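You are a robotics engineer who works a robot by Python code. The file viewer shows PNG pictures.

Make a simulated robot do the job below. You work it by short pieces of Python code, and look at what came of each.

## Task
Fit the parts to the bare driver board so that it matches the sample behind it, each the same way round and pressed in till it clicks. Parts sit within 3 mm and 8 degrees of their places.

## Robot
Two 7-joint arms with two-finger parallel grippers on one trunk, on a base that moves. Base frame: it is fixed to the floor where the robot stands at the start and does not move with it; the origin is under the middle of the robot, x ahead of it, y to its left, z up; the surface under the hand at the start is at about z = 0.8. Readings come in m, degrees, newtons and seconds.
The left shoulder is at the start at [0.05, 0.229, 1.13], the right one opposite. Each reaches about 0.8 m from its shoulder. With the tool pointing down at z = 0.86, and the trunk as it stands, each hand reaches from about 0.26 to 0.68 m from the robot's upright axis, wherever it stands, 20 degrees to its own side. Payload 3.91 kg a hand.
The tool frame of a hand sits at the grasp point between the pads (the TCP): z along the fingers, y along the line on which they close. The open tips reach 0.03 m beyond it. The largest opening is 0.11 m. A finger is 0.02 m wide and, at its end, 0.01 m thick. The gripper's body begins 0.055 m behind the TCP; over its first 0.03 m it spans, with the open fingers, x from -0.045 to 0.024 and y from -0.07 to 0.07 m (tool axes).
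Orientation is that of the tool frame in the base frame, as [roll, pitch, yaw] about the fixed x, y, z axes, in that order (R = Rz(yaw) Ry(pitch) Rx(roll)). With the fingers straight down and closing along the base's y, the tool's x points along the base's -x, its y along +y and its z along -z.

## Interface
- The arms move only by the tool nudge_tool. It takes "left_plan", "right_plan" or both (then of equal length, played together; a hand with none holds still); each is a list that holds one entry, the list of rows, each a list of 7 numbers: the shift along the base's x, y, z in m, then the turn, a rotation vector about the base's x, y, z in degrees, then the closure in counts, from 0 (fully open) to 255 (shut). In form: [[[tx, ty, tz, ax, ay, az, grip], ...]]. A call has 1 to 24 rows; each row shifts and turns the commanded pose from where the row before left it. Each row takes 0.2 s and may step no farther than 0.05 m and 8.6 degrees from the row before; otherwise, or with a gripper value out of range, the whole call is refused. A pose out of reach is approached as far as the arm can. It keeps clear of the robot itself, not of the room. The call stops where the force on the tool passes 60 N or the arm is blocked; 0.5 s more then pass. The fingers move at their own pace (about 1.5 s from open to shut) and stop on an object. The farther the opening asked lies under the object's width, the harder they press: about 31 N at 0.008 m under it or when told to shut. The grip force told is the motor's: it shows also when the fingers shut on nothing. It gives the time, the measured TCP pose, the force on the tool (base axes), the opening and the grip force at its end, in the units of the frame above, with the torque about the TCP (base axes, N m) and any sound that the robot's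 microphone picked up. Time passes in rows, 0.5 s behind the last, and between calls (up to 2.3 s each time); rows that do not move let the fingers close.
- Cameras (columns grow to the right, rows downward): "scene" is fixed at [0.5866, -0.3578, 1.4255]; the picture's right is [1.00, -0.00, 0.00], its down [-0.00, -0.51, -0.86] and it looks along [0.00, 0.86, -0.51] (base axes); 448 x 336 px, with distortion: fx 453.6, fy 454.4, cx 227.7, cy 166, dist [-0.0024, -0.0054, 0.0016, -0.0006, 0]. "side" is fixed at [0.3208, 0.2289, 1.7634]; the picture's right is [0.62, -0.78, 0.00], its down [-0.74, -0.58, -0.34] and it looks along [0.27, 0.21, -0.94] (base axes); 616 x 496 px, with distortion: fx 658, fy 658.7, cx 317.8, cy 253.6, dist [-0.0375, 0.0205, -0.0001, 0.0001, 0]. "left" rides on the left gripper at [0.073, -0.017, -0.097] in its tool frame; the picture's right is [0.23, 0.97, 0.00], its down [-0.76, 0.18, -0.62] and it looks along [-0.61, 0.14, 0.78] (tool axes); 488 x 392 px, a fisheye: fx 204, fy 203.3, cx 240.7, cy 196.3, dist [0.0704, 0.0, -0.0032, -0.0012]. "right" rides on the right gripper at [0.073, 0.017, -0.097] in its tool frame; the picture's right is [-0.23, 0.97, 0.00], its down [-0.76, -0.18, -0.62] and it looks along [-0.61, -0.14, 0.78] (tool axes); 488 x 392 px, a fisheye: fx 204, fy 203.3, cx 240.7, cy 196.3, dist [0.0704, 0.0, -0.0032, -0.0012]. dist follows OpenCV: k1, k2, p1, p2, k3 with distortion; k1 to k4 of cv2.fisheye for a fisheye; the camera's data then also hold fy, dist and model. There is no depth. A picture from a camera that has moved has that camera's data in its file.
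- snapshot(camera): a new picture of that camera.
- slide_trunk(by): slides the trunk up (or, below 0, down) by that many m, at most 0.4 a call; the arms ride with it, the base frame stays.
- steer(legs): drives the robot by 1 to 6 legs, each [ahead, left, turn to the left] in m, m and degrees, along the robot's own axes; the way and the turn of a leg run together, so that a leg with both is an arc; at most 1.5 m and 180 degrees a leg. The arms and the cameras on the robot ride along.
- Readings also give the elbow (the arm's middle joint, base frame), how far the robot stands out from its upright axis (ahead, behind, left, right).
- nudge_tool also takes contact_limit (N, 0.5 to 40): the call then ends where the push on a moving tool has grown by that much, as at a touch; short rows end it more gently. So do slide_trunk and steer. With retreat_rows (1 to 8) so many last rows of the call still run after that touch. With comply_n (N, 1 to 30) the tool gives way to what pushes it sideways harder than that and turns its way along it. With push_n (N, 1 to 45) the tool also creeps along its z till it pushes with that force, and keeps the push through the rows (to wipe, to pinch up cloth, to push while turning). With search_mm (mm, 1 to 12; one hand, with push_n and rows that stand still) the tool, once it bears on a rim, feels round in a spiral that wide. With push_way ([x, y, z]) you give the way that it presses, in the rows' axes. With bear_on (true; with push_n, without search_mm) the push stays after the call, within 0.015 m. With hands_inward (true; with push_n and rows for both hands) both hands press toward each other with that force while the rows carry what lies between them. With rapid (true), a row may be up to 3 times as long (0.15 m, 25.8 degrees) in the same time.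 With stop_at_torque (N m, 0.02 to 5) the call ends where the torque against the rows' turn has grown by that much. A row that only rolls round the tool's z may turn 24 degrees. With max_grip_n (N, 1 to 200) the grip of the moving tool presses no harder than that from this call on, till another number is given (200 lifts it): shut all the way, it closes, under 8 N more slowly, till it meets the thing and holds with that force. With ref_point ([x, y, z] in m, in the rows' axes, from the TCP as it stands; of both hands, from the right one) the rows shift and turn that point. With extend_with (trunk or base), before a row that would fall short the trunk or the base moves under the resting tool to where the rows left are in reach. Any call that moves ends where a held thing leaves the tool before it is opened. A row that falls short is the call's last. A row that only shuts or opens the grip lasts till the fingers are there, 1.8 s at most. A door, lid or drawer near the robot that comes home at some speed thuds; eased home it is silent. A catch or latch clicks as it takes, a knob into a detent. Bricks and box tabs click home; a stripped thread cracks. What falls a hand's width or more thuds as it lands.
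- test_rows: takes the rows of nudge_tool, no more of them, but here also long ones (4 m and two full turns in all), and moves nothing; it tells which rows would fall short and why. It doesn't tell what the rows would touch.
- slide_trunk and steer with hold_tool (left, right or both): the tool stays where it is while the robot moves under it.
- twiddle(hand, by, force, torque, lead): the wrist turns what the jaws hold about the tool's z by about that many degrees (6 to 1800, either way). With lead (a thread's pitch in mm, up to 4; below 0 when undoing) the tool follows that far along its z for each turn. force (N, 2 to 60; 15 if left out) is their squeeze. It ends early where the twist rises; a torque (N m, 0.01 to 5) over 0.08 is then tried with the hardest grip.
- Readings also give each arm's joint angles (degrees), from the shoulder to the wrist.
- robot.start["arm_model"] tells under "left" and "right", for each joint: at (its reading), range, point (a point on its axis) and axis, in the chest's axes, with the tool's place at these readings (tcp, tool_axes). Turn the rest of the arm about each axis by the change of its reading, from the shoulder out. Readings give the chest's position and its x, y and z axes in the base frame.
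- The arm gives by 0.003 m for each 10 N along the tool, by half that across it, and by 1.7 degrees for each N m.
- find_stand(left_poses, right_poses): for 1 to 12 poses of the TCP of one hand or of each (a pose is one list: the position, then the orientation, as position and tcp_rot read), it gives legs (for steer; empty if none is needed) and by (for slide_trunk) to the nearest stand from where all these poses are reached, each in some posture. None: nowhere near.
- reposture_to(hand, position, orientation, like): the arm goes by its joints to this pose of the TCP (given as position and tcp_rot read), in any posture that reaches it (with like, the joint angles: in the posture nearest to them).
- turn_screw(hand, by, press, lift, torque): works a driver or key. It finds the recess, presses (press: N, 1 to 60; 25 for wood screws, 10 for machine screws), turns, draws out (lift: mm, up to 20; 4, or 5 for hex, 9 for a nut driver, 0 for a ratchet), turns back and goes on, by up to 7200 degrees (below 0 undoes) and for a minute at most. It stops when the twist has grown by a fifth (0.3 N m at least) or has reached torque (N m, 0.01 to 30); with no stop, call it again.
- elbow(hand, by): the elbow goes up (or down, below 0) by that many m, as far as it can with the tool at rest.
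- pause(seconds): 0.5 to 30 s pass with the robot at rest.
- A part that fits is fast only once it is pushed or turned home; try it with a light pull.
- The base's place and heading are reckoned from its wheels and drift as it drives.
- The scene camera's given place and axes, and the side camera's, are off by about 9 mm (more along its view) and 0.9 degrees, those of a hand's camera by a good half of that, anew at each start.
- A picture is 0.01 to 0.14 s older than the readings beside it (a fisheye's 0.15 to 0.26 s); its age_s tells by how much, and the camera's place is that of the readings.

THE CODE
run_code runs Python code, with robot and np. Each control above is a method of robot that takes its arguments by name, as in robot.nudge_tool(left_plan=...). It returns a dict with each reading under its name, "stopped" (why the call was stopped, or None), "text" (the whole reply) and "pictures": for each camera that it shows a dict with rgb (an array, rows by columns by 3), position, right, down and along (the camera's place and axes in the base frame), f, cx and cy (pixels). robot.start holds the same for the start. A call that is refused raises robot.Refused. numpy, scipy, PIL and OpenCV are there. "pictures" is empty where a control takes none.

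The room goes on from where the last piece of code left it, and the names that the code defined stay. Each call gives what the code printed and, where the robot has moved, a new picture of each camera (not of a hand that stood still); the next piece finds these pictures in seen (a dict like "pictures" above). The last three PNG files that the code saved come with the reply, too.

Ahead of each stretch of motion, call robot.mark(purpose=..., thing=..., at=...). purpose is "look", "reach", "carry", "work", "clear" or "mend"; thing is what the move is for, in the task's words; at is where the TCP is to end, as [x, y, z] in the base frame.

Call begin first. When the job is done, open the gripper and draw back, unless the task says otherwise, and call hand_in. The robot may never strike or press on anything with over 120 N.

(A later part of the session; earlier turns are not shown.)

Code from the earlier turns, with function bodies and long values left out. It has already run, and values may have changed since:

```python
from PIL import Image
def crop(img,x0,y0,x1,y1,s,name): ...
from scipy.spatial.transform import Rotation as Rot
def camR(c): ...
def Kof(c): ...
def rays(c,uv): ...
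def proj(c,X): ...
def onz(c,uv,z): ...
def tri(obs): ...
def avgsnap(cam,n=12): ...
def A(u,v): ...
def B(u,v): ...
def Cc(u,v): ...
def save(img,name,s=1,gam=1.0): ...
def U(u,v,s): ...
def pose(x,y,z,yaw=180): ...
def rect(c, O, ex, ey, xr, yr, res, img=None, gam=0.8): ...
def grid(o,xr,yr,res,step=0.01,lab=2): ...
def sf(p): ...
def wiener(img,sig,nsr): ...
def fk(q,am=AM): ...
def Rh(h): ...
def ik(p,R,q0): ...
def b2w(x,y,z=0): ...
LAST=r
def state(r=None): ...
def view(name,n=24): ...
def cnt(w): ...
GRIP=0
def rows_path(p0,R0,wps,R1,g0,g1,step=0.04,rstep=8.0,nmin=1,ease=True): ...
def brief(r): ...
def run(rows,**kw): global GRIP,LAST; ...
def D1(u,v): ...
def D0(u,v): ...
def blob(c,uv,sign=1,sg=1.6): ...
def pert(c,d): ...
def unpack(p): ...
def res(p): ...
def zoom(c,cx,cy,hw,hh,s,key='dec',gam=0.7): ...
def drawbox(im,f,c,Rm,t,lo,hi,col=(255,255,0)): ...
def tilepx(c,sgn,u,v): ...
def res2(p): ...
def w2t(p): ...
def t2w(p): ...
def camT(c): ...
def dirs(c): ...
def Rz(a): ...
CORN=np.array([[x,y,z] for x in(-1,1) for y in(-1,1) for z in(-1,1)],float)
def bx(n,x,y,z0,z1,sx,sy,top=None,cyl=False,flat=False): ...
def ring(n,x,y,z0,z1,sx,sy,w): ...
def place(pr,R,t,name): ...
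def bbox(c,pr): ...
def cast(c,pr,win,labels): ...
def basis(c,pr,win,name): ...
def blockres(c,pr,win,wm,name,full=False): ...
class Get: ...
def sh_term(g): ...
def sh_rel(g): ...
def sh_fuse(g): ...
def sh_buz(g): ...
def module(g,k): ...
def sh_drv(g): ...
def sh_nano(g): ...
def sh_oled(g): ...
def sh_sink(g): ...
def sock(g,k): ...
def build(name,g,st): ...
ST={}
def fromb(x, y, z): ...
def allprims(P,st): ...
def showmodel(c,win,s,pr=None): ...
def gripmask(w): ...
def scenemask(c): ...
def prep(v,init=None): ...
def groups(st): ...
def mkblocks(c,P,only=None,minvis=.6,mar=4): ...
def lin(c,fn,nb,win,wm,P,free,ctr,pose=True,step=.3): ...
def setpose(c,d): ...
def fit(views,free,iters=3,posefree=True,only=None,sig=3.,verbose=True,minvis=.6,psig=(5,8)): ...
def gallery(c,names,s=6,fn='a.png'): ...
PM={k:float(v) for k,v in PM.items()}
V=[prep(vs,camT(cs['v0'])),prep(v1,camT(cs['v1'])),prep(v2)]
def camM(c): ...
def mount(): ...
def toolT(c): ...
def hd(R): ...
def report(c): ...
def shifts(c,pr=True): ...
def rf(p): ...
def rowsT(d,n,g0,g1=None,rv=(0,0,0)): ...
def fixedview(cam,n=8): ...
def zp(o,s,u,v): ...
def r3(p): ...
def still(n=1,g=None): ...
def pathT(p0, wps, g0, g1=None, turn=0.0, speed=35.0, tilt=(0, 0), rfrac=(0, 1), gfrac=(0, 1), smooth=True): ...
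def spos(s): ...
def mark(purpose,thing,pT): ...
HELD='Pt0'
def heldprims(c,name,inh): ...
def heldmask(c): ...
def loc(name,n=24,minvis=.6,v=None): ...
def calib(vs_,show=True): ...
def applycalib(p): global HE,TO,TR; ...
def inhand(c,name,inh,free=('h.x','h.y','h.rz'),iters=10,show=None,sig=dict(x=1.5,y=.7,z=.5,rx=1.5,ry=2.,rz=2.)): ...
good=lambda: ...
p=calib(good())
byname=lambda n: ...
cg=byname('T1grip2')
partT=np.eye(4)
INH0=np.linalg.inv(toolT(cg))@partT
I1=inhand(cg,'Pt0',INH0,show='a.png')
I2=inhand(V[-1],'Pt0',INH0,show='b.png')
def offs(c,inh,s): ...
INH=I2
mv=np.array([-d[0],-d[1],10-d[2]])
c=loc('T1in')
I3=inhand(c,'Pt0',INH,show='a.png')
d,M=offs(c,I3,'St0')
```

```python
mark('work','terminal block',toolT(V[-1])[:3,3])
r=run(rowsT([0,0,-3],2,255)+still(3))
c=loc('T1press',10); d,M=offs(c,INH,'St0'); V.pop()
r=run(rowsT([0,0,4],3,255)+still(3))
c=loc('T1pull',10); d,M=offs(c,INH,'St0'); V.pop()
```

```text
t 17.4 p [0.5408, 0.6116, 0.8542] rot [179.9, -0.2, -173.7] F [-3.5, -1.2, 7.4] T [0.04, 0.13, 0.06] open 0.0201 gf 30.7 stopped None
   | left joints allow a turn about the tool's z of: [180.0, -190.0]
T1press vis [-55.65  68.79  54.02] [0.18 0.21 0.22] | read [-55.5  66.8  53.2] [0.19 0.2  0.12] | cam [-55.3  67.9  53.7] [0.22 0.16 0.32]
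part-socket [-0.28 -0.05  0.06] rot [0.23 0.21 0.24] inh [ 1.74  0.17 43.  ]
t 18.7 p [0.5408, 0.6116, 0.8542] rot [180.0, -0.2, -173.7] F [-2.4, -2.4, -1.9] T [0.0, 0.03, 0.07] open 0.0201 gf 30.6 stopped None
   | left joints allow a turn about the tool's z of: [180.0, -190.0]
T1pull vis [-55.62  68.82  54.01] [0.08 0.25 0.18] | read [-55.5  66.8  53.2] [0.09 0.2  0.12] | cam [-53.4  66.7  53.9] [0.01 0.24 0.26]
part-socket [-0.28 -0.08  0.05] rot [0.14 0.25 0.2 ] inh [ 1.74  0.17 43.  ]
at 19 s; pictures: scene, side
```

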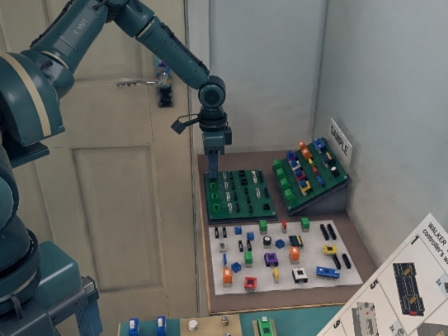

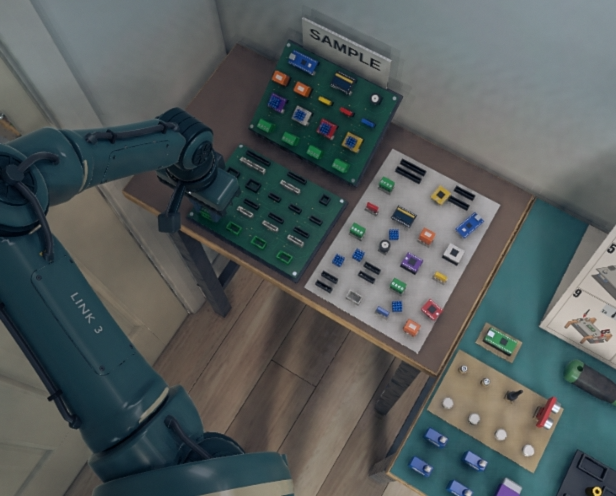

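```python
src=r'''
def seat(name,sock,M=None):
    ST[name]=sock
    for k in('dx','dy','dz','da'): PM[name+'.'+k]=0.
def obstacles(skip=()):
    o=[]
    for n,pr in allprims(PM,ST).items():
        if n in skip or n=='mat': continue
        Vv=np.concatenate([p['c']+(CORN*p['h'])@p['R'].T for p in pr]); o.append((n,Vv.min(0),Vv.max(0)))
    for x in range(92,240,10): o.append(('sample',np.array([x,-104,0]),np.array([x+10,104,20+(x+10-100)*.625+(28 if x>95 else 0)])))
    return o
def cruise(p0,p1,rad,below,skip=(),mar=7):
    top=0
    for n,lo,hi in obstacles(skip):
        for t in np.linspace(0,1,40):
            q=p0[:2]+(p1[:2]-p0[:2])*t
            if np.all(q+rad>lo[:2]) and np.all(q-rad<hi[:2]): top=max(top,hi[2]); break
    return top+below+mar
def partpose(name):
    M=np.eye(4)
    if ST[name]=='hold': M[:2,3]=PM['H'+name[1:]+'.x'],PM['H'+name[1:]+'.y']
    else: M[:3,:3]=Rz(PM[name+'.a']); M[:3,3]=[PM[name+'.'+k] for k in 'xyz']
    return M
def here():
    M=toolT(V[-1]); return M[:3,3].copy(),hd(M[:3,:3])
def wrap(a): return (a+180)%360-180
def gohover(name,thing,zh,opening,heading=0.,release=None,rad=(16,34),off=(0,0),zmin=0):
    global HELD
    p,e=here(); tg=np.r_[partpose(name)[:2,3]+off,zh]; g=cnt(opening/1000); rows=[]; g0=GRIP
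    if release: g0=cnt(release/1000); mark('clear',THING,p+[0,0,20]); run(still(1,g0))
    HELD=None
    turn=heading-e[2]
    zc=max(cruise(p,tg,np.array(rad if abs(turn)<10 and abs(heading)<15 else (34,34)),30),zh+3,p[2]+14,zmin)
    rows+=pathT(p,[np.r_[p[:2],zc],np.r_[tg[:2],zc],tg],g0,g,turn=turn,gfrac=(.3,.8),rfrac=(.2,.95) if abs(turn)>10 else (0,1))
    mark('reach',thing,tg); print('cruise',round(zc,1),len(rows)); run(rows); return loc(name+'hover')
def down(name,thing,ztip,heading=0.,off=(0,0),close=True,look=True,**kw):
    p,e=here(); tg=np.r_[partpose(name)[:2,3]+off,ztip+30]; d=tg-p
    mark('reach',thing,tg)
    rows=rowsT([d[0],d[1],d[2]*.3],1,GRIP,rv=(-e[0],-e[1],heading-e[2]) if abs(heading)<15 else (0,0,heading-e[2]))+rowsT([0,0,d[2]*.5],1,GRIP)+rowsT([0,0,d[2]*.2],1,GRIP)+still(1)
    if close: rows+=still(2,255)
    run(rows,**kw)
    if close: return gripped(name,thing)
    return loc(name+'down')
def gripped(name,thing,show='a.png'):
    global INH,HELD,THING
    c=loc(name+'grip',32); INH=inhand(c,name,np.linalg.inv(toolT(c))@partpose(name),show=show); HELD=name; THING=thing; print('inh',INH[:3,3].round(2),'part rot',Rot.from_matrix((toolT(c)@INH)[:3,:3]).as_euler('xyz',degrees=True).round(1)); return c
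def goal(sock,turn=None):
    Ms=np.eye(4); Ms[:3,3]=spos(sock); return Ms@np.linalg.inv(INH)
def carry(sock,gap=13.5,turn=None,rad=(16,28),lift=12):
    global INH
    p,e=here(); G=goal(sock); tg=G[:3,3]+[0,0,gap]; t=wrap(hd(G[:3,:3])[2]-e[2])
    if turn is not None: t+=360*round((turn-t)/360)
    mark('carry',THING,tg); w0=LAST['left_opening']; was=ST[HELD]
    if was=='hold':
        r=run(rowsT([0,0,lift],2,255),contact_limit=10)
        if r['stopped'] or r['left_opening']<w0-.002: return None
        p=p+[0,0,lift]
    ST[HELD]='hand'
    zc=max(cruise(p,tg,np.array(rad if abs(t)<10 else (30,30)),INH[2,3]),tg[2]+2,p[2]+8)
    rows=pathT(p,[np.r_[p[:2],zc],np.r_[tg[:2],zc],tg],255,turn=t,rfrac=(.15,.92) if abs(t)>10 else (0,1)); print('cruise',round(zc,1),len(rows),'turn',round(t,1))
    run(rows); return check(sock,'over')
def check(sock,tag,show='b.png',n=32):
    global INH,DD,MM
    c=loc(HELD+tag,n); I=inhand(c,HELD,INH,show=show); INH=I; DD,MM=offs(c,INH,sock); return c
def yawerr(): return Rot.from_matrix(MM[:3,:3]).as_euler('xyz',degrees=True)
def near(sock,gap=10.):
    e=yawerr(); mv=np.array([-DD[0],-DD[1],gap-DD[2]]); mark('carry',THING,here()[0]+mv)
    run(rowsT([mv[0],mv[1],mv[2]*.6],1,255,rv=(0,0,-e[2]))+rowsT([0,0,mv[2]*.4],1,255)+still(1)); return check(sock,'near')
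def insert(sock,lim=8,over=2.5):
    e=yawerr(); mark('work',THING,here()[0]-DD); dz=DD[2]+over-.5
    run(rowsT([-DD[0],-DD[1],-.5],1,255,rv=(0,0,-e[2] if abs(e[2])>.6 else 0))+rowsT([0,0,-dz],max(2,int(np.ceil(dz/2.5))),255)+still(1),contact_limit=lim); return check(sock,'in',n=16)
def tug(sock,push=3.,pull=1.5):
    global DD,MM
    mark('work',THING,here()[0])
    if push: run(rowsT([0,0,-push],2,255)+still(2))
    run(rowsT([0,0,push+pull],2,255)+still(3))
    c=loc(HELD+'pull',10); DD,MM=offs(c,INH,sock); V.pop()
'''
open('act.py','w').write(src); exec(src)
_brief=brief
def brief(r):
    print('  t',r['time_s'],'F',r['left_contact_force'],'open',r['left_opening'],'gf',r['left_grip_force'],'elbow',np.round(r['left_elbow'],2).tolist(),'j7',r['left_joint angles'][6],'chest z',r['chest position'][2])
    for l in r['text'].split('\n'):
        if not l.startswith(('time_s','left_','right_','trunk travel','robot x','stands out','chest ','left joints allow')): print('   |',l[:170])
seat('Pt0','St0'); THING='terminal block'
c=gohover('Pt1','terminal block',58,32,release=30)
```

```text
t 19.7 F [-0.4, -1.0, 0.1] open 0.0298 gf 0.1 elbow [0.33, 0.59, 1.26] j7 6.0 chest z 1.1291
cruise 70.8 16
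  t 23.1 F [-0.1, 0.3, 0.2] open 0.0319 gf 0.0 elbow [0.46, 0.55, 1.15] j7 65.3 chest z 1.1291
Pt1hover vis [  -8.   -239.64   58.31] [ 0.18  0.37 -0.12] | read [  -7.1 -239.9   57.4] [ 0.19  0.3  -0.18] | cam [  -7.1 -240.7   58.5] [ 0.16  0.23 -0.1 ]
at 23 s; pictures: scene, left, side
```

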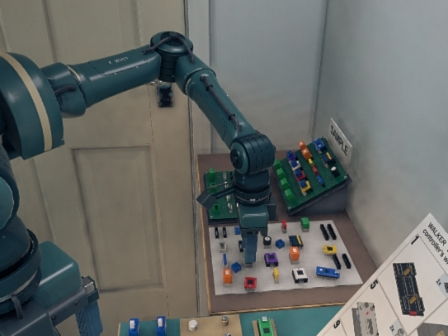

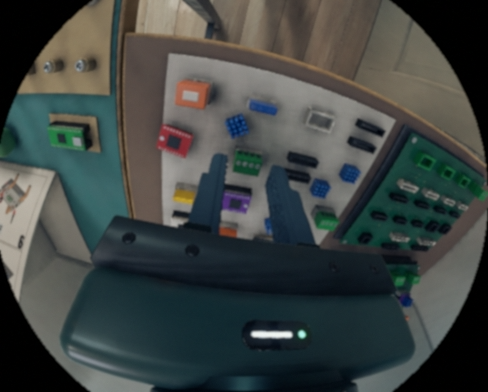

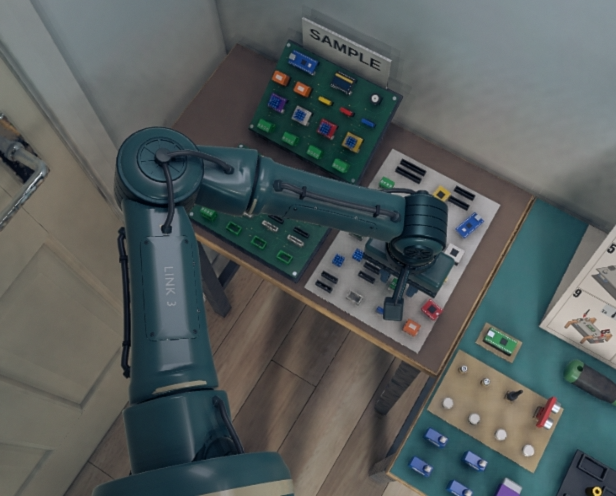

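```python
c=down('Pt1','terminal block',13.5)
if LAST['left_opening']<0.0212 and LAST['left_opening']>0.018: c=carry('St1')
```

```text
t 24.8 F [-0.6, 0.1, 0.2] open 0.0196 gf 31.0 elbow [0.46, 0.54, 1.14] j7 66.4 chest z 1.1291
Pt1grip vis [  -7.71 -239.69   42.71] [ 0.02 -0.21  0.31] | read [  -7.7 -239.5   43.6] [ 0.19 -0.3   0.32] | cam [  -6.9 -240.    43.2] [ 0.15 -0.26  0.29]
in hand {'h.x': (0.14, 0.07), 'h.y': (-0.21, 0.12), 'h.rz': (-0.18, 0.59)} rms 4.04
inh [ 0.49  0.12 42.71] part rot [ 0.   0.  -0.2]
  t 25.8 F [0.4, -0.3, -0.7] open 0.0196 gf 30.9 elbow [0.46, 0.55, 1.14] j7 66.2 chest z 1.1291
cruise 69.2 13 turn 0.2
  t 28.5 F [-0.1, -0.1, -0.4] open 0.0196 gf 31.3 elbow [0.33, 0.58, 1.27] j7 15.2 chest z 1.1291
Pt1over vis [-57.75  21.55  70.21] [-0.01 -0.21  0.22] | read [-58.3  22.8  68.5] [ 0.19 -0.3   0.32] | cam [-58.9  22.6  69. ] [ 0.12 -0.21  0.35]
in hand {'h.x': (-0.01, 0.08), 'h.y': (-0.1, 0.12), 'h.rz': (0.37, 0.66)} rms 3.11
part-socket [-0.83 -1.3  16.53] rot [-0.03 -0.    0.11] inh [ 0.5   0.02 42.71]
at 29 s; pictures: scene, left, side, a.png, b.png
```

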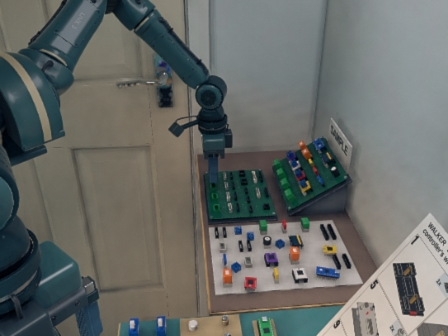

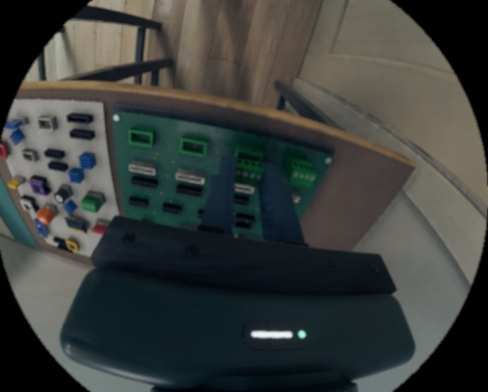

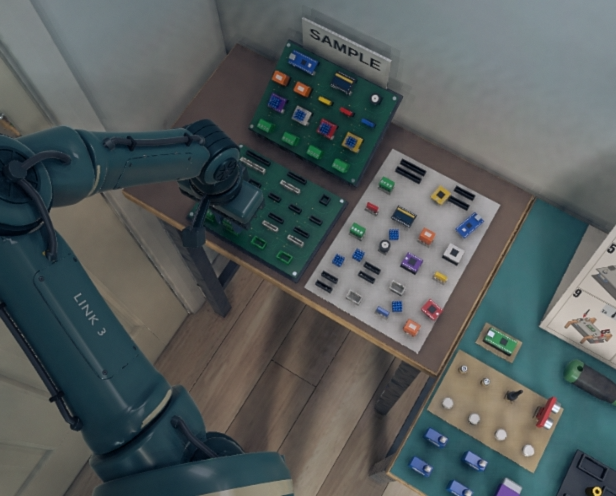

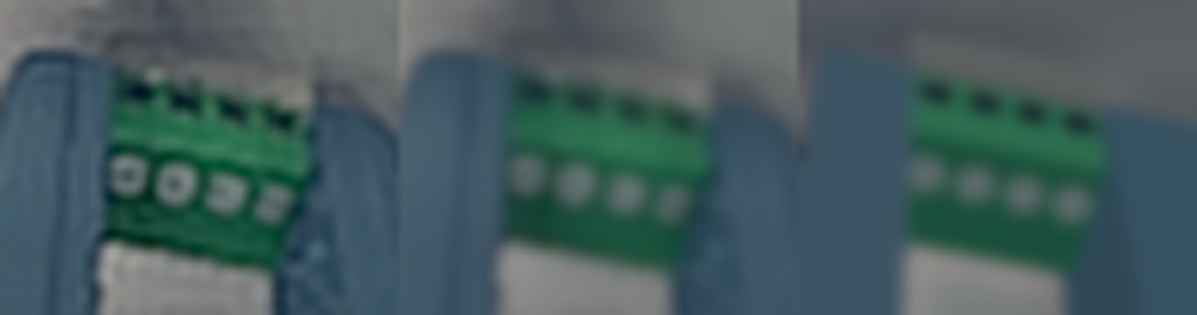

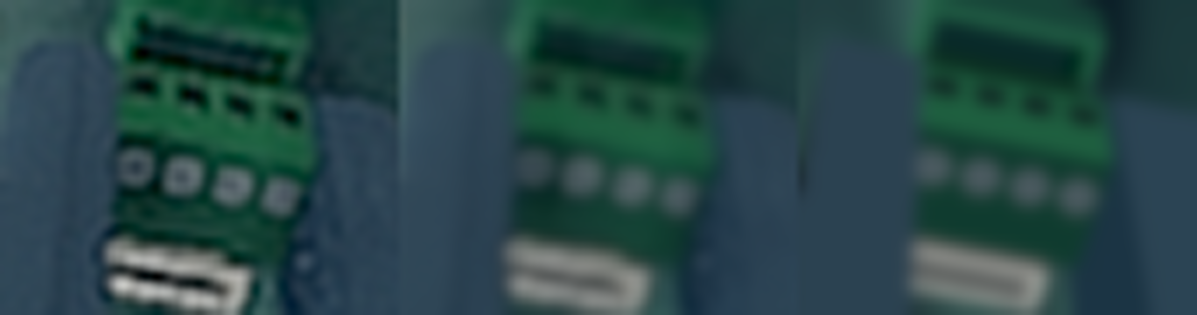

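```python
def finish(sock,lim=8,neargap=10.,**kw):
    if DD[2]>neargap+2.5 or np.hypot(*DD[:2])>1.5: near(sock,neargap)
    if np.hypot(*DD[:2])>1.8: print('still off'); return False
    insert(sock,lim)
    if 'snap' in LAST['text'] or 'click' in LAST['text']:
        tug(sock,**kw); return True
    return False
ok=finish('St1',push=1.5,pull=2); print(ok)
```

```text
t 29.3 F [0.3, -0.2, -0.6] open 0.0196 gf 31.3 elbow [0.34, 0.58, 1.27] j7 15.4 chest z 1.1291
Pt1near vis [-56.74  24.27  63.61] [ 0.03 -0.17  0.26] | read [-57.2  22.8  62.3] [ 0.19 -0.3   0.32] | cam [-56.3  23.5  62.5] [ 0.1  -0.31  0.36]
in hand {'h.x': (0.0, 0.08), 'h.y': (-0.03, 0.12), 'h.rz': (-0.05, 0.72)} rms 3.14
part-socket [0.16 1.42 9.92] rot [0.01 0.03 0.09] inh [ 0.5  -0.01 42.71]
  t 31.3 F [0.3, -0.1, 2.6] open 0.0196 gf 31.6 elbow [0.34, 0.58, 1.27] j7 16.1 chest z 1.1291
   | heard: snap
   | stopped in row 7 (left hand): the force on the tool changed by as much as was asked; the commanded pose now lies on the row's line, as far along as the tool got
Pt1in vis [-57.26  22.44  53.82] [ 0.13 -0.18  0.3 ] | read [-57.1  22.1  53. ] [0.19 0.1  0.22] | cam [-57.3  20.   53.9] [ 0.   -0.11  0.35]
in hand {'h.x': (-0.07, 0.08), 'h.y': (0.01, 0.11), 'h.rz': (-0.04, 0.7)} rms 2.63
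part-socket [-0.42 -0.33  0.14] rot [0.11 0.03 0.1 ] inh [ 0.57 -0.   42.71]
  t 32.1 F [-0.3, 0.8, 5.8] open 0.0196 gf 31.3 elbow [0.34, 0.58, 1.27] j7 16.1 chest z 1.1292
  t 33.2 F [1.2, -3.2, -1.9] open 0.0196 gf 30.6 elbow [0.34, 0.58, 1.27] j7 15.9 chest z 1.1284
Pt1pull vis [-57.19  22.53  53.79] [ 0.02 -0.13  0.29] | read [-57.1  22.2  53. ] [0.09 0.1  0.22] | cam [-56.9  21.3  53.8] [-0.09 -0.1   0.47]
part-socket [-0.39 -0.32  0.11] rot [-0.    0.07  0.08] inh [ 0.57 -0.   42.71]
True
at 33 s; pictures: scene, left, side, b.png
```

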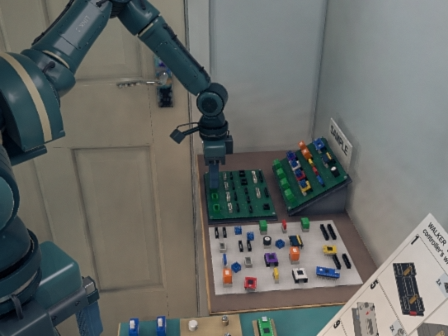

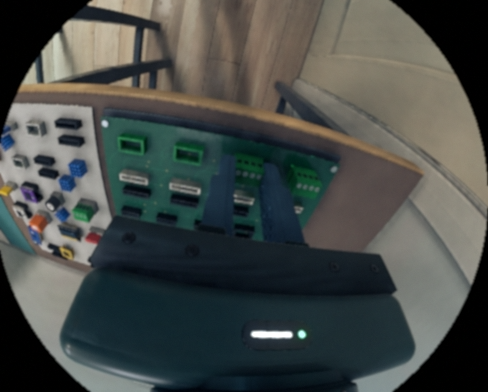

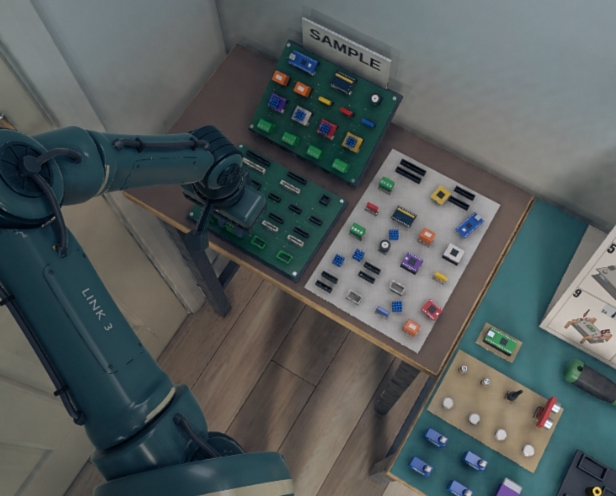

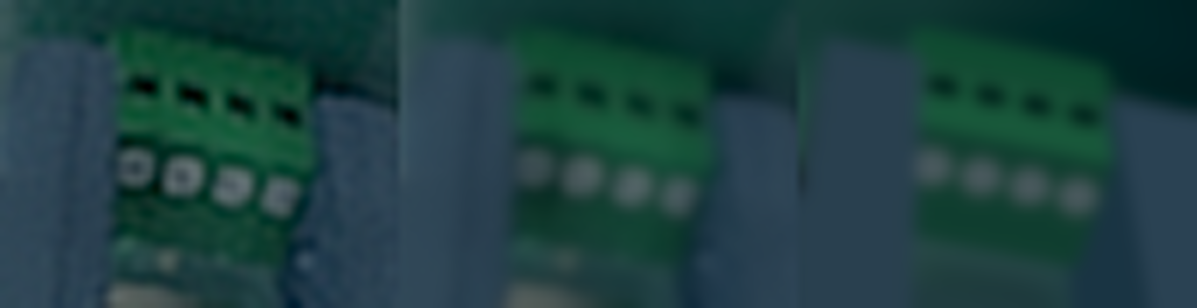

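```python
_pathT=pathT
def pathT(*a,**k):
    r=_pathT(*a,**k); return r+([r[-1]] if len(r)<24 else [])
BIAS=np.array([-0.3,-0.1,0])
_offs=offs
def offs(c,inh,s):
    d,M=_offs(c,inh,s); return d-BIAS,M
def cycle(prev,name,sock,thing,zh,opening,ztip,wrange,release=30,lim=8):
    if prev: seat(*prev)
    c=gohover(name,thing,zh,opening,release=release)
    if np.hypot(*(here()[0][:2]-partpose(name)[:2,3]))>4: return 'hover off'
    c=down(name,thing,ztip)
    if not wrange[0]<LAST['left_opening']*1000<wrange[1]: return 'odd opening'
    if carry(sock) is None: return 'lift'
    return finish(sock,lim,push=1.5,pull=2)
print(cycle(('Pt1','St1'),'Pt2','St2','terminal block',58,32,13.5,(18,21.2)))
```

```text
t 33.8 F [0.3, -0.5, 0.6] open 0.03 gf 0.0 elbow [0.34, 0.58, 1.27] j7 15.6 chest z 1.1284
cruise 70.8 12
  t 36.3 F [-0.2, 0.3, 0.0] open 0.032 gf 0.0 elbow [0.44, 0.56, 1.19] j7 44.0 chest z 1.1284
Pt2hover vis [  38.75 -142.89   59.04] [0.2  0.29 0.14] | read [  38.1 -143.6   58.7] [0.19 0.3  0.22] | cam [  38.7 -143.8   58.9] [0.23 0.16 0.19]
  t 38.3 F [0.2, -0.7, -0.7] open 0.0198 gf 31.1 elbow [0.44, 0.56, 1.19] j7 44.2 chest z 1.1284
Pt2grip vis [  37.68 -142.86   42.79] [-0.4  -0.13  0.07] | read [  36.9 -142.6   43.1] [-0.41 -0.2   0.12] | cam [  38.1 -144.1   41.8] [-0.33 -0.33  0.15]
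in hand {'h.x': (0.16, 0.06), 'h.y': (-0.02, 0.1), 'h.rz': (-0.07, 0.54)} rms 3.44
inh [-0.3   0.23 42.79] part rot [ 0.   0.  -0.1]
  t 39.1 F [0.5, -0.9, -0.5] open 0.0198 gf 31.0 elbow [0.44, 0.56, 1.19] j7 43.9 chest z 1.1284
cruise 69.3 10 turn 0.1
  t 41.2 F [-0.3, -0.5, 0.0] open 0.0198 gf 31.0 elbow [0.35, 0.58, 1.28] j7 26.0 chest z 1.1284
Pt2over vis [-57.79 -24.53  67.72] [-0.51 -0.19  0.05] | read [-57.3 -26.2  66.5] [-0.41 -0.3   0.12] | cam [-57.7 -26.3  68.2] [-0.33 -0.24  0.19]
in hand {'h.x': (0.03, 0.08), 'h.y': (-0.03, 0.12), 'h.rz': (-0.44, 0.7)} rms 3.33
part-socket [-0.05 -1.17 13.96] rot [-0.11 -0.07 -0.53] inh [-0.33  0.2  42.79]
  t 42.0 F [-0.3, -0.2, 0.0] open 0.0198 gf 31.2 elbow [0.35, 0.57, 1.28] j7 26.3 chest z 1.1284
Pt2near vis [-57.79 -23.01  63.82] [-0.44 -0.12  0.54] | read [-57.8 -24.6  64.3] [-0.51 -0.2   0.72] | cam [-57.7 -24.2  64.4] [-0.3  -0.3   0.58]
in hand {'h.x': (-0.01, 0.08), 'h.y': (-0.01, 0.11), 'h.rz': (0.16, 0.68)} rms 3.01
part-socket [-0.11  0.39 10.06] rot [-0.05  0.01  0.13] inh [-0.32  0.19 42.79]
  t 43.6 F [0.8, -2.4, 5.4] open 0.0198 gf 31.2 elbow [0.36, 0.57, 1.27] j7 27.0 chest z 1.1305
   | heard: snap
Pt2in vis [-57.81 -23.31  53.48] [-0.36 -0.25  0.58] | read [-59.2 -25.1  52.7] [-0.51 -0.3   0.72] | cam [-57.  -23.8  53. ] [-0.35 -0.36  0.63]
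in hand {'h.x': (-0.05, 0.08), 'h.y': (0.05, 0.11), 'h.rz': (0.4, 0.69)} rms 2.63
part-socket [-0.09  0.2  -0.29] rot [ 0.04 -0.12  0.57] inh [-0.27  0.24 42.79]
  t 44.5 F [-1.2, -2.7, 7.9] open 0.0198 gf 30.8 elbow [0.36, 0.57, 1.27] j7 26.9 chest z 1.1304
  t 45.6 F [1.9, -2.4, 0.7] open 0.0198 gf 31.2 elbow [0.36, 0.57, 1.27] j7 26.9 chest z 1.1298
Pt2pull vis [-57.86 -23.27  53.54] [-0.45 -0.28  0.55] | read [-59.2 -25.   52.7] [-0.51 -0.3   0.72] | cam [-56.9 -23.7  53.1] [-0.42 -0.36  0.61]
part-socket [-0.12  0.17 -0.23] rot [-0.06 -0.15  0.54] inh [-0.27  0.24 42.79]
True
at 46 s; pictures: scene, left, side, a.png, b.png
```

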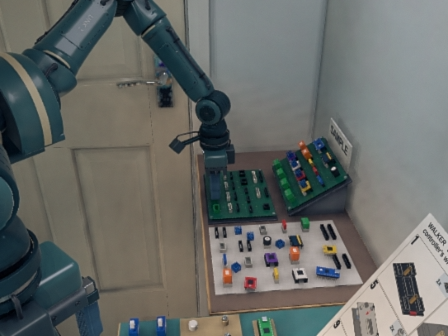

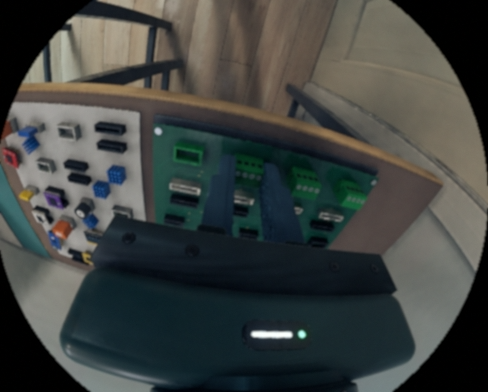

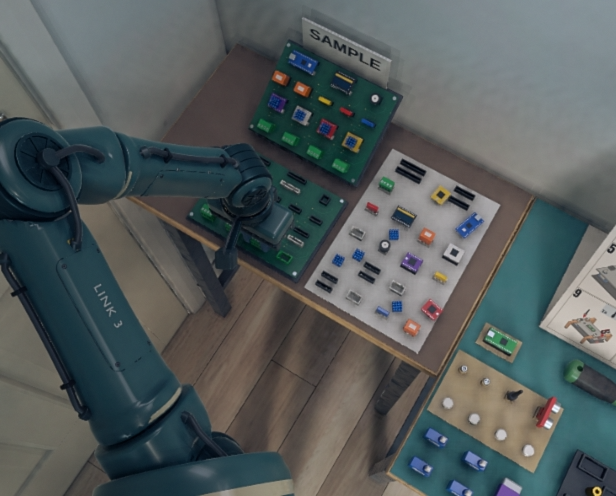

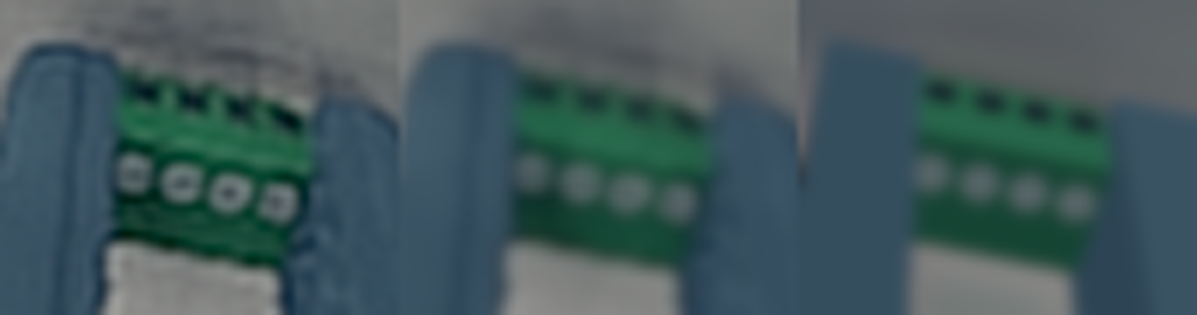

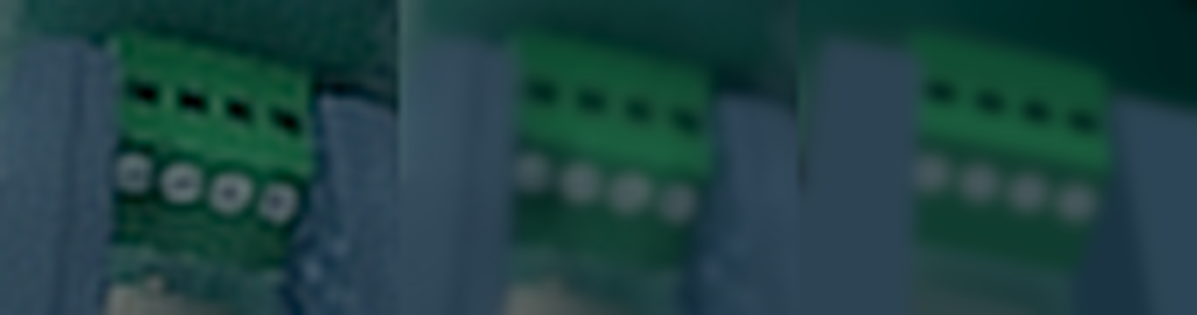

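```python
def tug(sock,want=7.,**kw):
    global DD,MM
    mark('work',THING,here()[0]); fz=LAST['left_contact_force'][2]
    if want and fz<want-3: run(rowsT([0,0,-(want-fz)/2.3],1,255)+still(2)); fz=LAST['left_contact_force'][2]
    run(rowsT([0,0,(fz+2.8)/2.2],2,255)+still(3))
    c=loc(HELD+'pull',10); DD,MM=offs(c,INH,sock); V.pop()
    return LAST['left_contact_force'][2]
tug('St2',want=0)
if DD[2]<0.6:
    seat('Pt2','St2'); c=gohover('Pt3','terminal block',60,32,release=30)
    save(c['dec'][60:270,180:470],'a.png',4,.7)
```

```text
t 46.7 F [1.6, -2.4, -4.5] open 0.0198 gf 31.3 elbow [0.36, 0.57, 1.27] j7 26.9 chest z 1.1298
Pt2pull vis [-57.76 -23.18  53.51] [-0.48 -0.13  0.53] | read [-59.1 -25.   52.7] [-0.51 -0.2   0.72] | cam [-56.9 -23.8  53. ] [-0.41 -0.24  0.6 ]
part-socket [-0.12  0.25 -0.25] rot [-0.08 -0.    0.52] inh [-0.27  0.24 42.79]
  t 47.7 F [0.1, 0.2, 1.4] open 0.03 gf 0.0 elbow [0.36, 0.57, 1.27] j7 27.1 chest z 1.1298
cruise 111.2 21
  t 52.2 F [-0.3, 0.8, -0.3] open 0.0318 gf 0.0 elbow [0.47, 0.54, 1.11] j7 32.3 chest z 1.1298
Pt3hover vis [ 129.99 -142.66   62.1 ] [-0.12 -0.46  0.11] | read [ 128.7 -142.1   61.5] [-0.11 -0.4   0.12] | cam [ 130.1 -143.7   62.4] [-0.12 -0.52  0.24]
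at 52 s; pictures: scene, left, side, a.png
```

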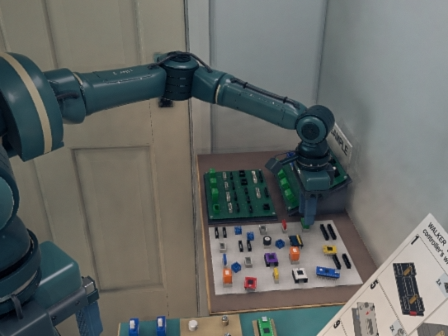

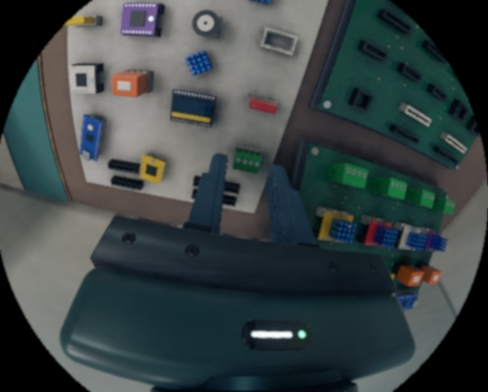

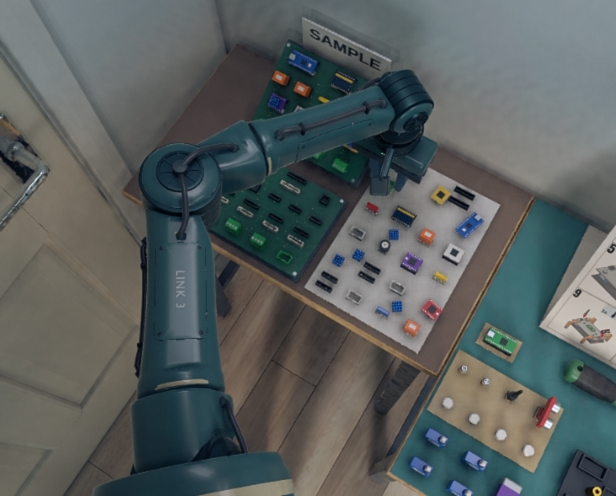

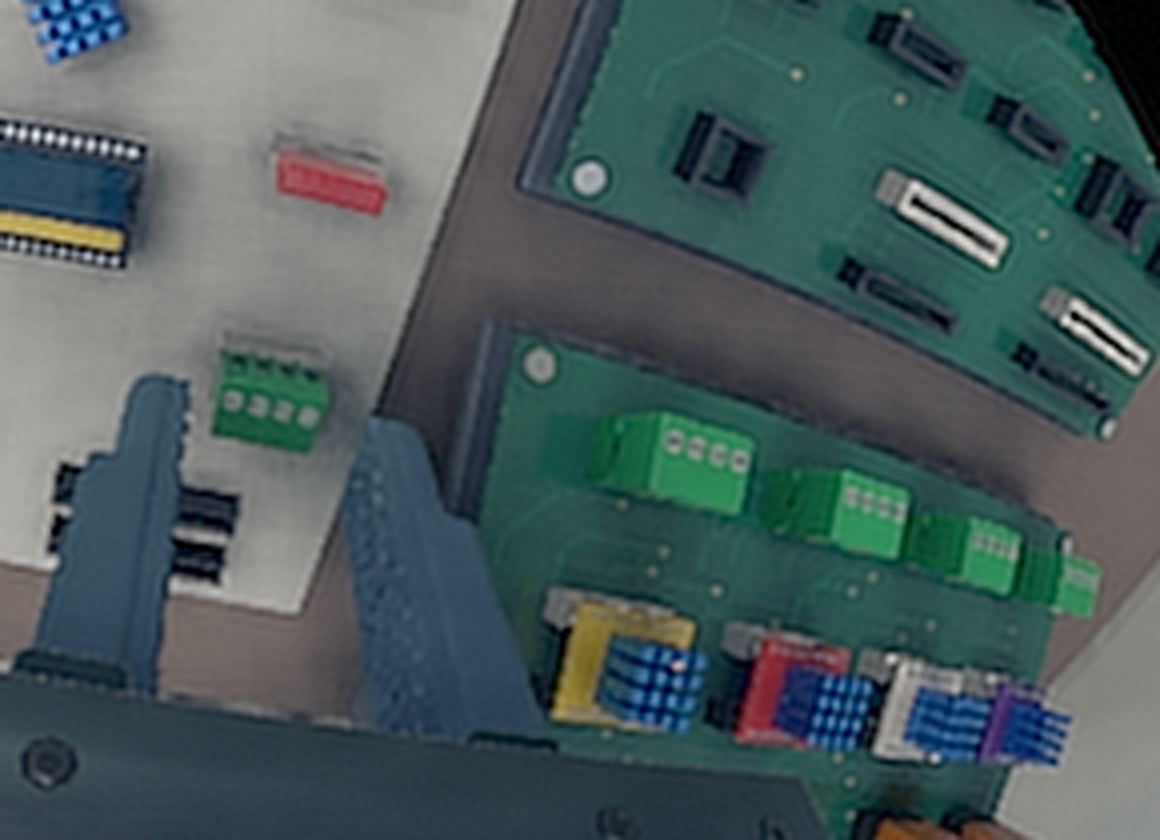

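```python
c=V[-1]
xr=(55,185); yr=(-320,-170)
o1=rect(c,[0,0,12],[1,0,0],[0,1,0],xr,yr,.16,img=c['dec'],gam=1.1); Image.fromarray(o1).save('c.png')
SC=np.array([164.4,0,60.]); SR=Rot.from_euler('y',-32.2,degrees=True).as_matrix()
o2=rect(c,SC+SR[:,2]*12,SR[:,0],SR[:,1],(-40,5),(-95,95),.16,img=c['dec'],gam=.9); Image.fromarray(o2).save('b.png')
c=down('Pt3','terminal block',14.5,contact_limit=8)
```

```text
t 54.0 F [0.0, 0.5, 0.1] open 0.0201 gf 30.6 elbow [0.48, 0.53, 1.1] j7 31.3 chest z 1.1298
Pt3grip vis [ 129.92 -143.77   43.85] [-0.19  0.17 -0.37] | read [ 129.2 -144.    43.9] [-0.01  0.1  -0.38] | cam [ 129.  -145.    44.4] [-0.15  0.03 -0.33]
in hand {'h.x': (0.13, 0.07), 'h.y': (-0.75, 0.11), 'h.rz': (-0.78, 0.57)} rms 3.3
inh [-0.32  0.24 43.86] part rot [ 0.   0.  -0.8]
at 54 s; pictures: scene, left, side, c.png, b.png, a.png
```

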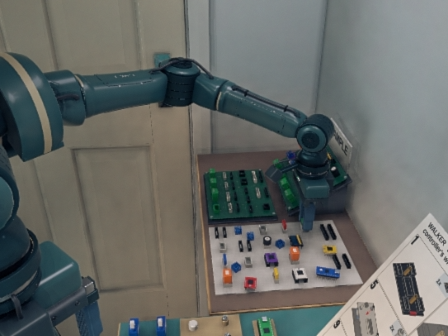

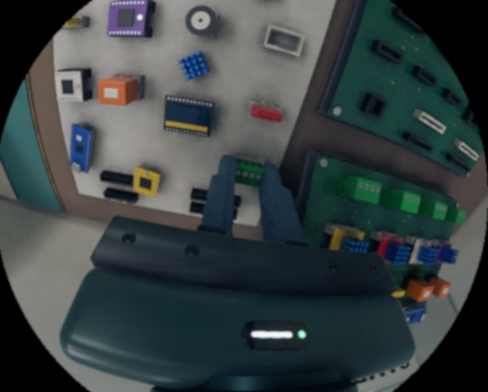

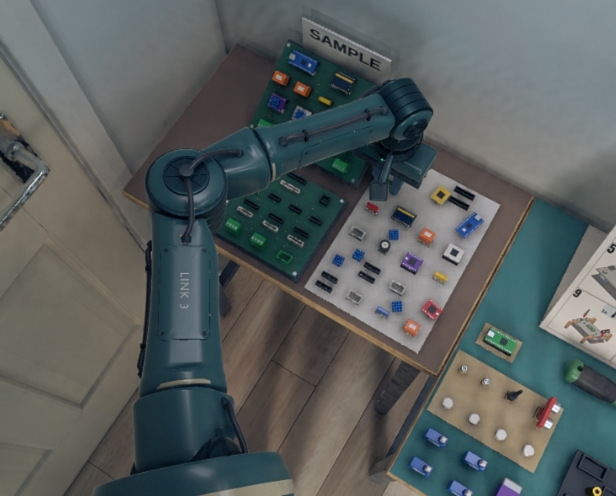

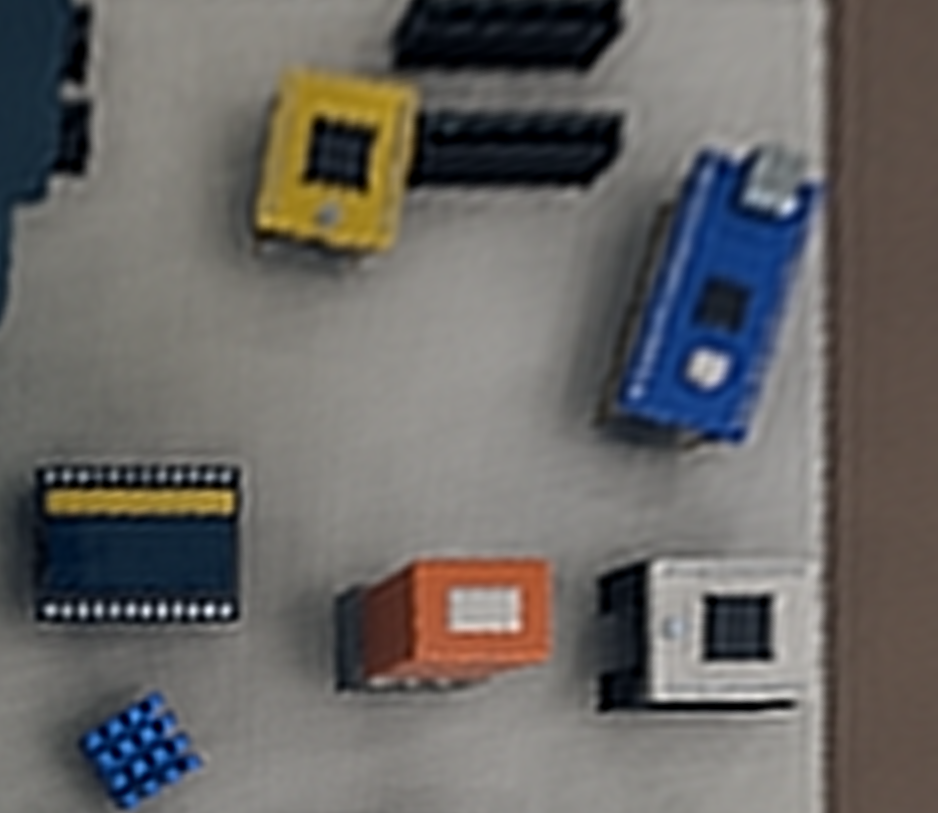

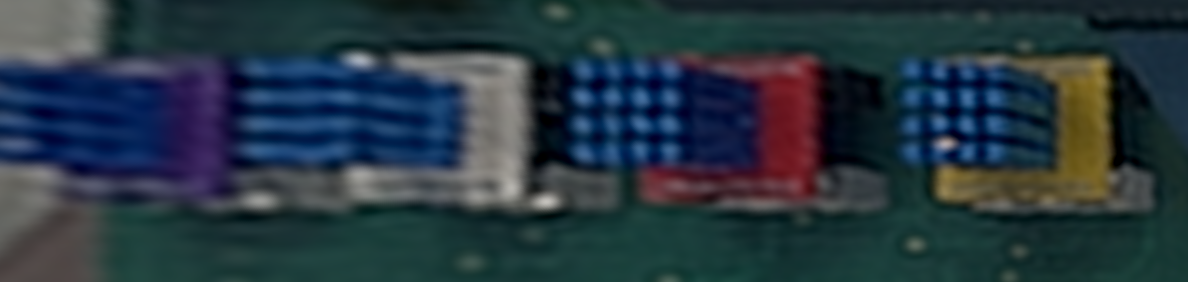

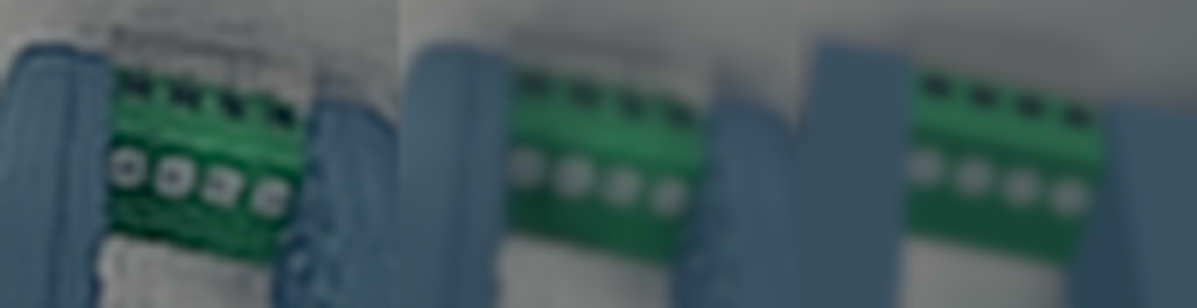

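```python
def route(p,tg,via,rad,below,zlo):
    pts=[p]+[np.r_[q,0] for q in via]+[tg]
    zc=max([cruise(a,b,np.array(rad),below) for a,b in zip(pts[:-1],pts[1:])]+[zlo])
    return [np.r_[q[:2],zc] for q in pts]+[tg],zc
def carry(sock,gap=12.,turn=None,rad=(16,28),lift=12,via=(),zmin=0,speed=40):
    p,e=here(); G=goal(sock); tg=G[:3,3]+[0,0,gap]; t=wrap(hd(G[:3,:3])[2]-e[2])
    if turn is not None: t+=360*round((turn-t)/360)
    mark('carry',THING,tg); w0=LAST['left_opening']; was=ST[HELD]
    if was=='hold':
        r=run(rowsT([0,0,lift],2,255),contact_limit=10)
        if r['stopped'] or r['left_opening']<w0-.002: return None
        p=p+[0,0,lift]
    ST[HELD]='hand'
    wps,zc=route(p,tg,via,rad if abs(t)<10 else (30,30),INH[2,3],max(tg[2]+2,p[2]+8,zmin))
    rows=pathT(p,wps,255,turn=t,rfrac=(.15,.92) if abs(t)>10 else (0,1),speed=speed); print('cruise',round(zc,1),len(rows),'turn',round(t,1))
    run(rows); return check(sock,'over')
def gohover(name,thing,zh,opening,heading=0.,release=None,rad=(16,32),off=(0,0),zmin=0,via=(),speed=40):
    global HELD
    p,e=here(); tg=np.r_[partpose(name)[:2,3]+off,zh]; g=cnt(opening/1000); g0=GRIP
    if release: g0=cnt(release/1000); mark('clear',THING,p+[0,0,20]); run(still(1,g0))
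    HELD=None; turn=heading-e[2]
    wps,zc=route(p,tg,via,rad if abs(turn)<10 and abs(heading)<15 else (33,33),30,max(zh+3,p[2]+14,zmin))
    rows=pathT(p,wps,g0,g,turn=turn,gfrac=(.3,.8),rfrac=(.2,.95) if abs(turn)>10 else (0,1),speed=speed)
    mark('reach',thing,tg); print('cruise',round(zc,1),len(rows)); run(rows); return loc(name+'hover')
def finish(sock,lim=8,neargap=10.,**kw):
    if DD[2]>neargap+3.5 or np.hypot(*DD[:2])>1.5: near(sock,neargap)
    if np.hypot(*DD[:2])>1.8: print('still off'); return False
    insert(sock,lim)
    if 'snap' in LAST['text'] or 'click' in LAST['text']:
        fz=tug(sock); return bool(fz<-1 and DD[2]<.9)
    return False
c=carry('St3',via=[(60,-143)])
if c is not None: print(finish('St3'))
```

```text
t 55.0 F [-0.4, 0.2, -0.2] open 0.0201 gf 31.4 elbow [0.47, 0.53, 1.1] j7 31.5 chest z 1.1298
cruise 72.0 11 turn 0.8
  t 57.3 F [1.1, 0.0, -0.3] open 0.0201 gf 30.5 elbow [0.38, 0.56, 1.29] j7 35.3 chest z 1.1298
Pt3over vis [-57.42 -68.01  68.35] [-0.24  0.4   0.6 ] | read [-57.5 -69.4  67.8] [-0.11  0.4   0.72] | cam [-57.6 -71.6  68.9] [-0.21  0.25  0.74]
in hand {'h.x': (0.14, 0.07), 'h.y': (-0.05, 0.11), 'h.rz': (0.24, 0.64)} rms 3.38
part-socket [ 0.02  1.68 13.52] rot [-0.05  0.23  0.43] inh [-0.47  0.19 43.85]
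  t 58.1 F [0.2, 0.3, 0.1] open 0.0201 gf 31.1 elbow [0.38, 0.55, 1.29] j7 35.7 chest z 1.1298
Pt3near vis [-57.94 -70.24  64.61] [-0.15  0.49  0.07] | read [-57.3 -71.1  63. ] [-0.21  0.4   0.22] | cam [-57.4 -72.   63.2] [-0.1   0.24  0.14]
in hand {'h.x': (0.01, 0.08), 'h.y': (0.04, 0.11), 'h.rz': (0.32, 0.66)} rms 3.27
part-socket [-0.57 -0.45  9.78] rot [0.04 0.32 0.23] inh [-0.47  0.23 43.85]
  t 60.1 F [0.6, 0.7, 0.2] open 0.0201 gf 30.8 elbow [0.38, 0.55, 1.28] j7 36.3 chest z 1.1298
   | heard: snap
   | stopped in row 7 (left hand): the force on the tool changed by as much as was asked; the commanded pose now lies on the row's line, as far along as the tool got
Pt3in vis [-57.6  -69.62  54.55] [-0.25  0.32  0.17] | read [-58.4 -70.3  55. ] [-0.21  0.2   0.32] | cam [-56.9 -71.7  55.8] [-0.16  0.29  0.26]
in hand {'h.x': (-0.05, 0.07), 'h.y': (-0.01, 0.1), 'h.rz': (-0.26, 0.64)} rms 2.77
part-socket [-0.15  0.08 -0.28] rot [-0.06  0.15  0.07] inh [-0.43  0.22 43.85]
  t 60.7 F [-1.1, 1.0, 7.6] open 0.0201 gf 31.4 elbow [0.38, 0.55, 1.28] j7 36.6 chest z 1.1311
  t 61.8 F [-0.5, 0.2, -5.3] open 0.0201 gf 30.9 elbow [0.38, 0.55, 1.28] j7 36.4 chest z 1.1307
Pt3pull vis [-57.57 -69.54  54.58] [-0.33  0.39  0.3 ] | read [-58.3 -70.2  55. ] [-0.31  0.4   0.22] | cam [-56.9 -71.6  55.7] [-0.23  0.31  0.37]
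part-socket [-0.17  0.1  -0.25] rot [-0.15  0.22  0.19] inh [-0.43  0.22 43.85]
True
at 62 s; pictures: scene, left, side, b.png
```

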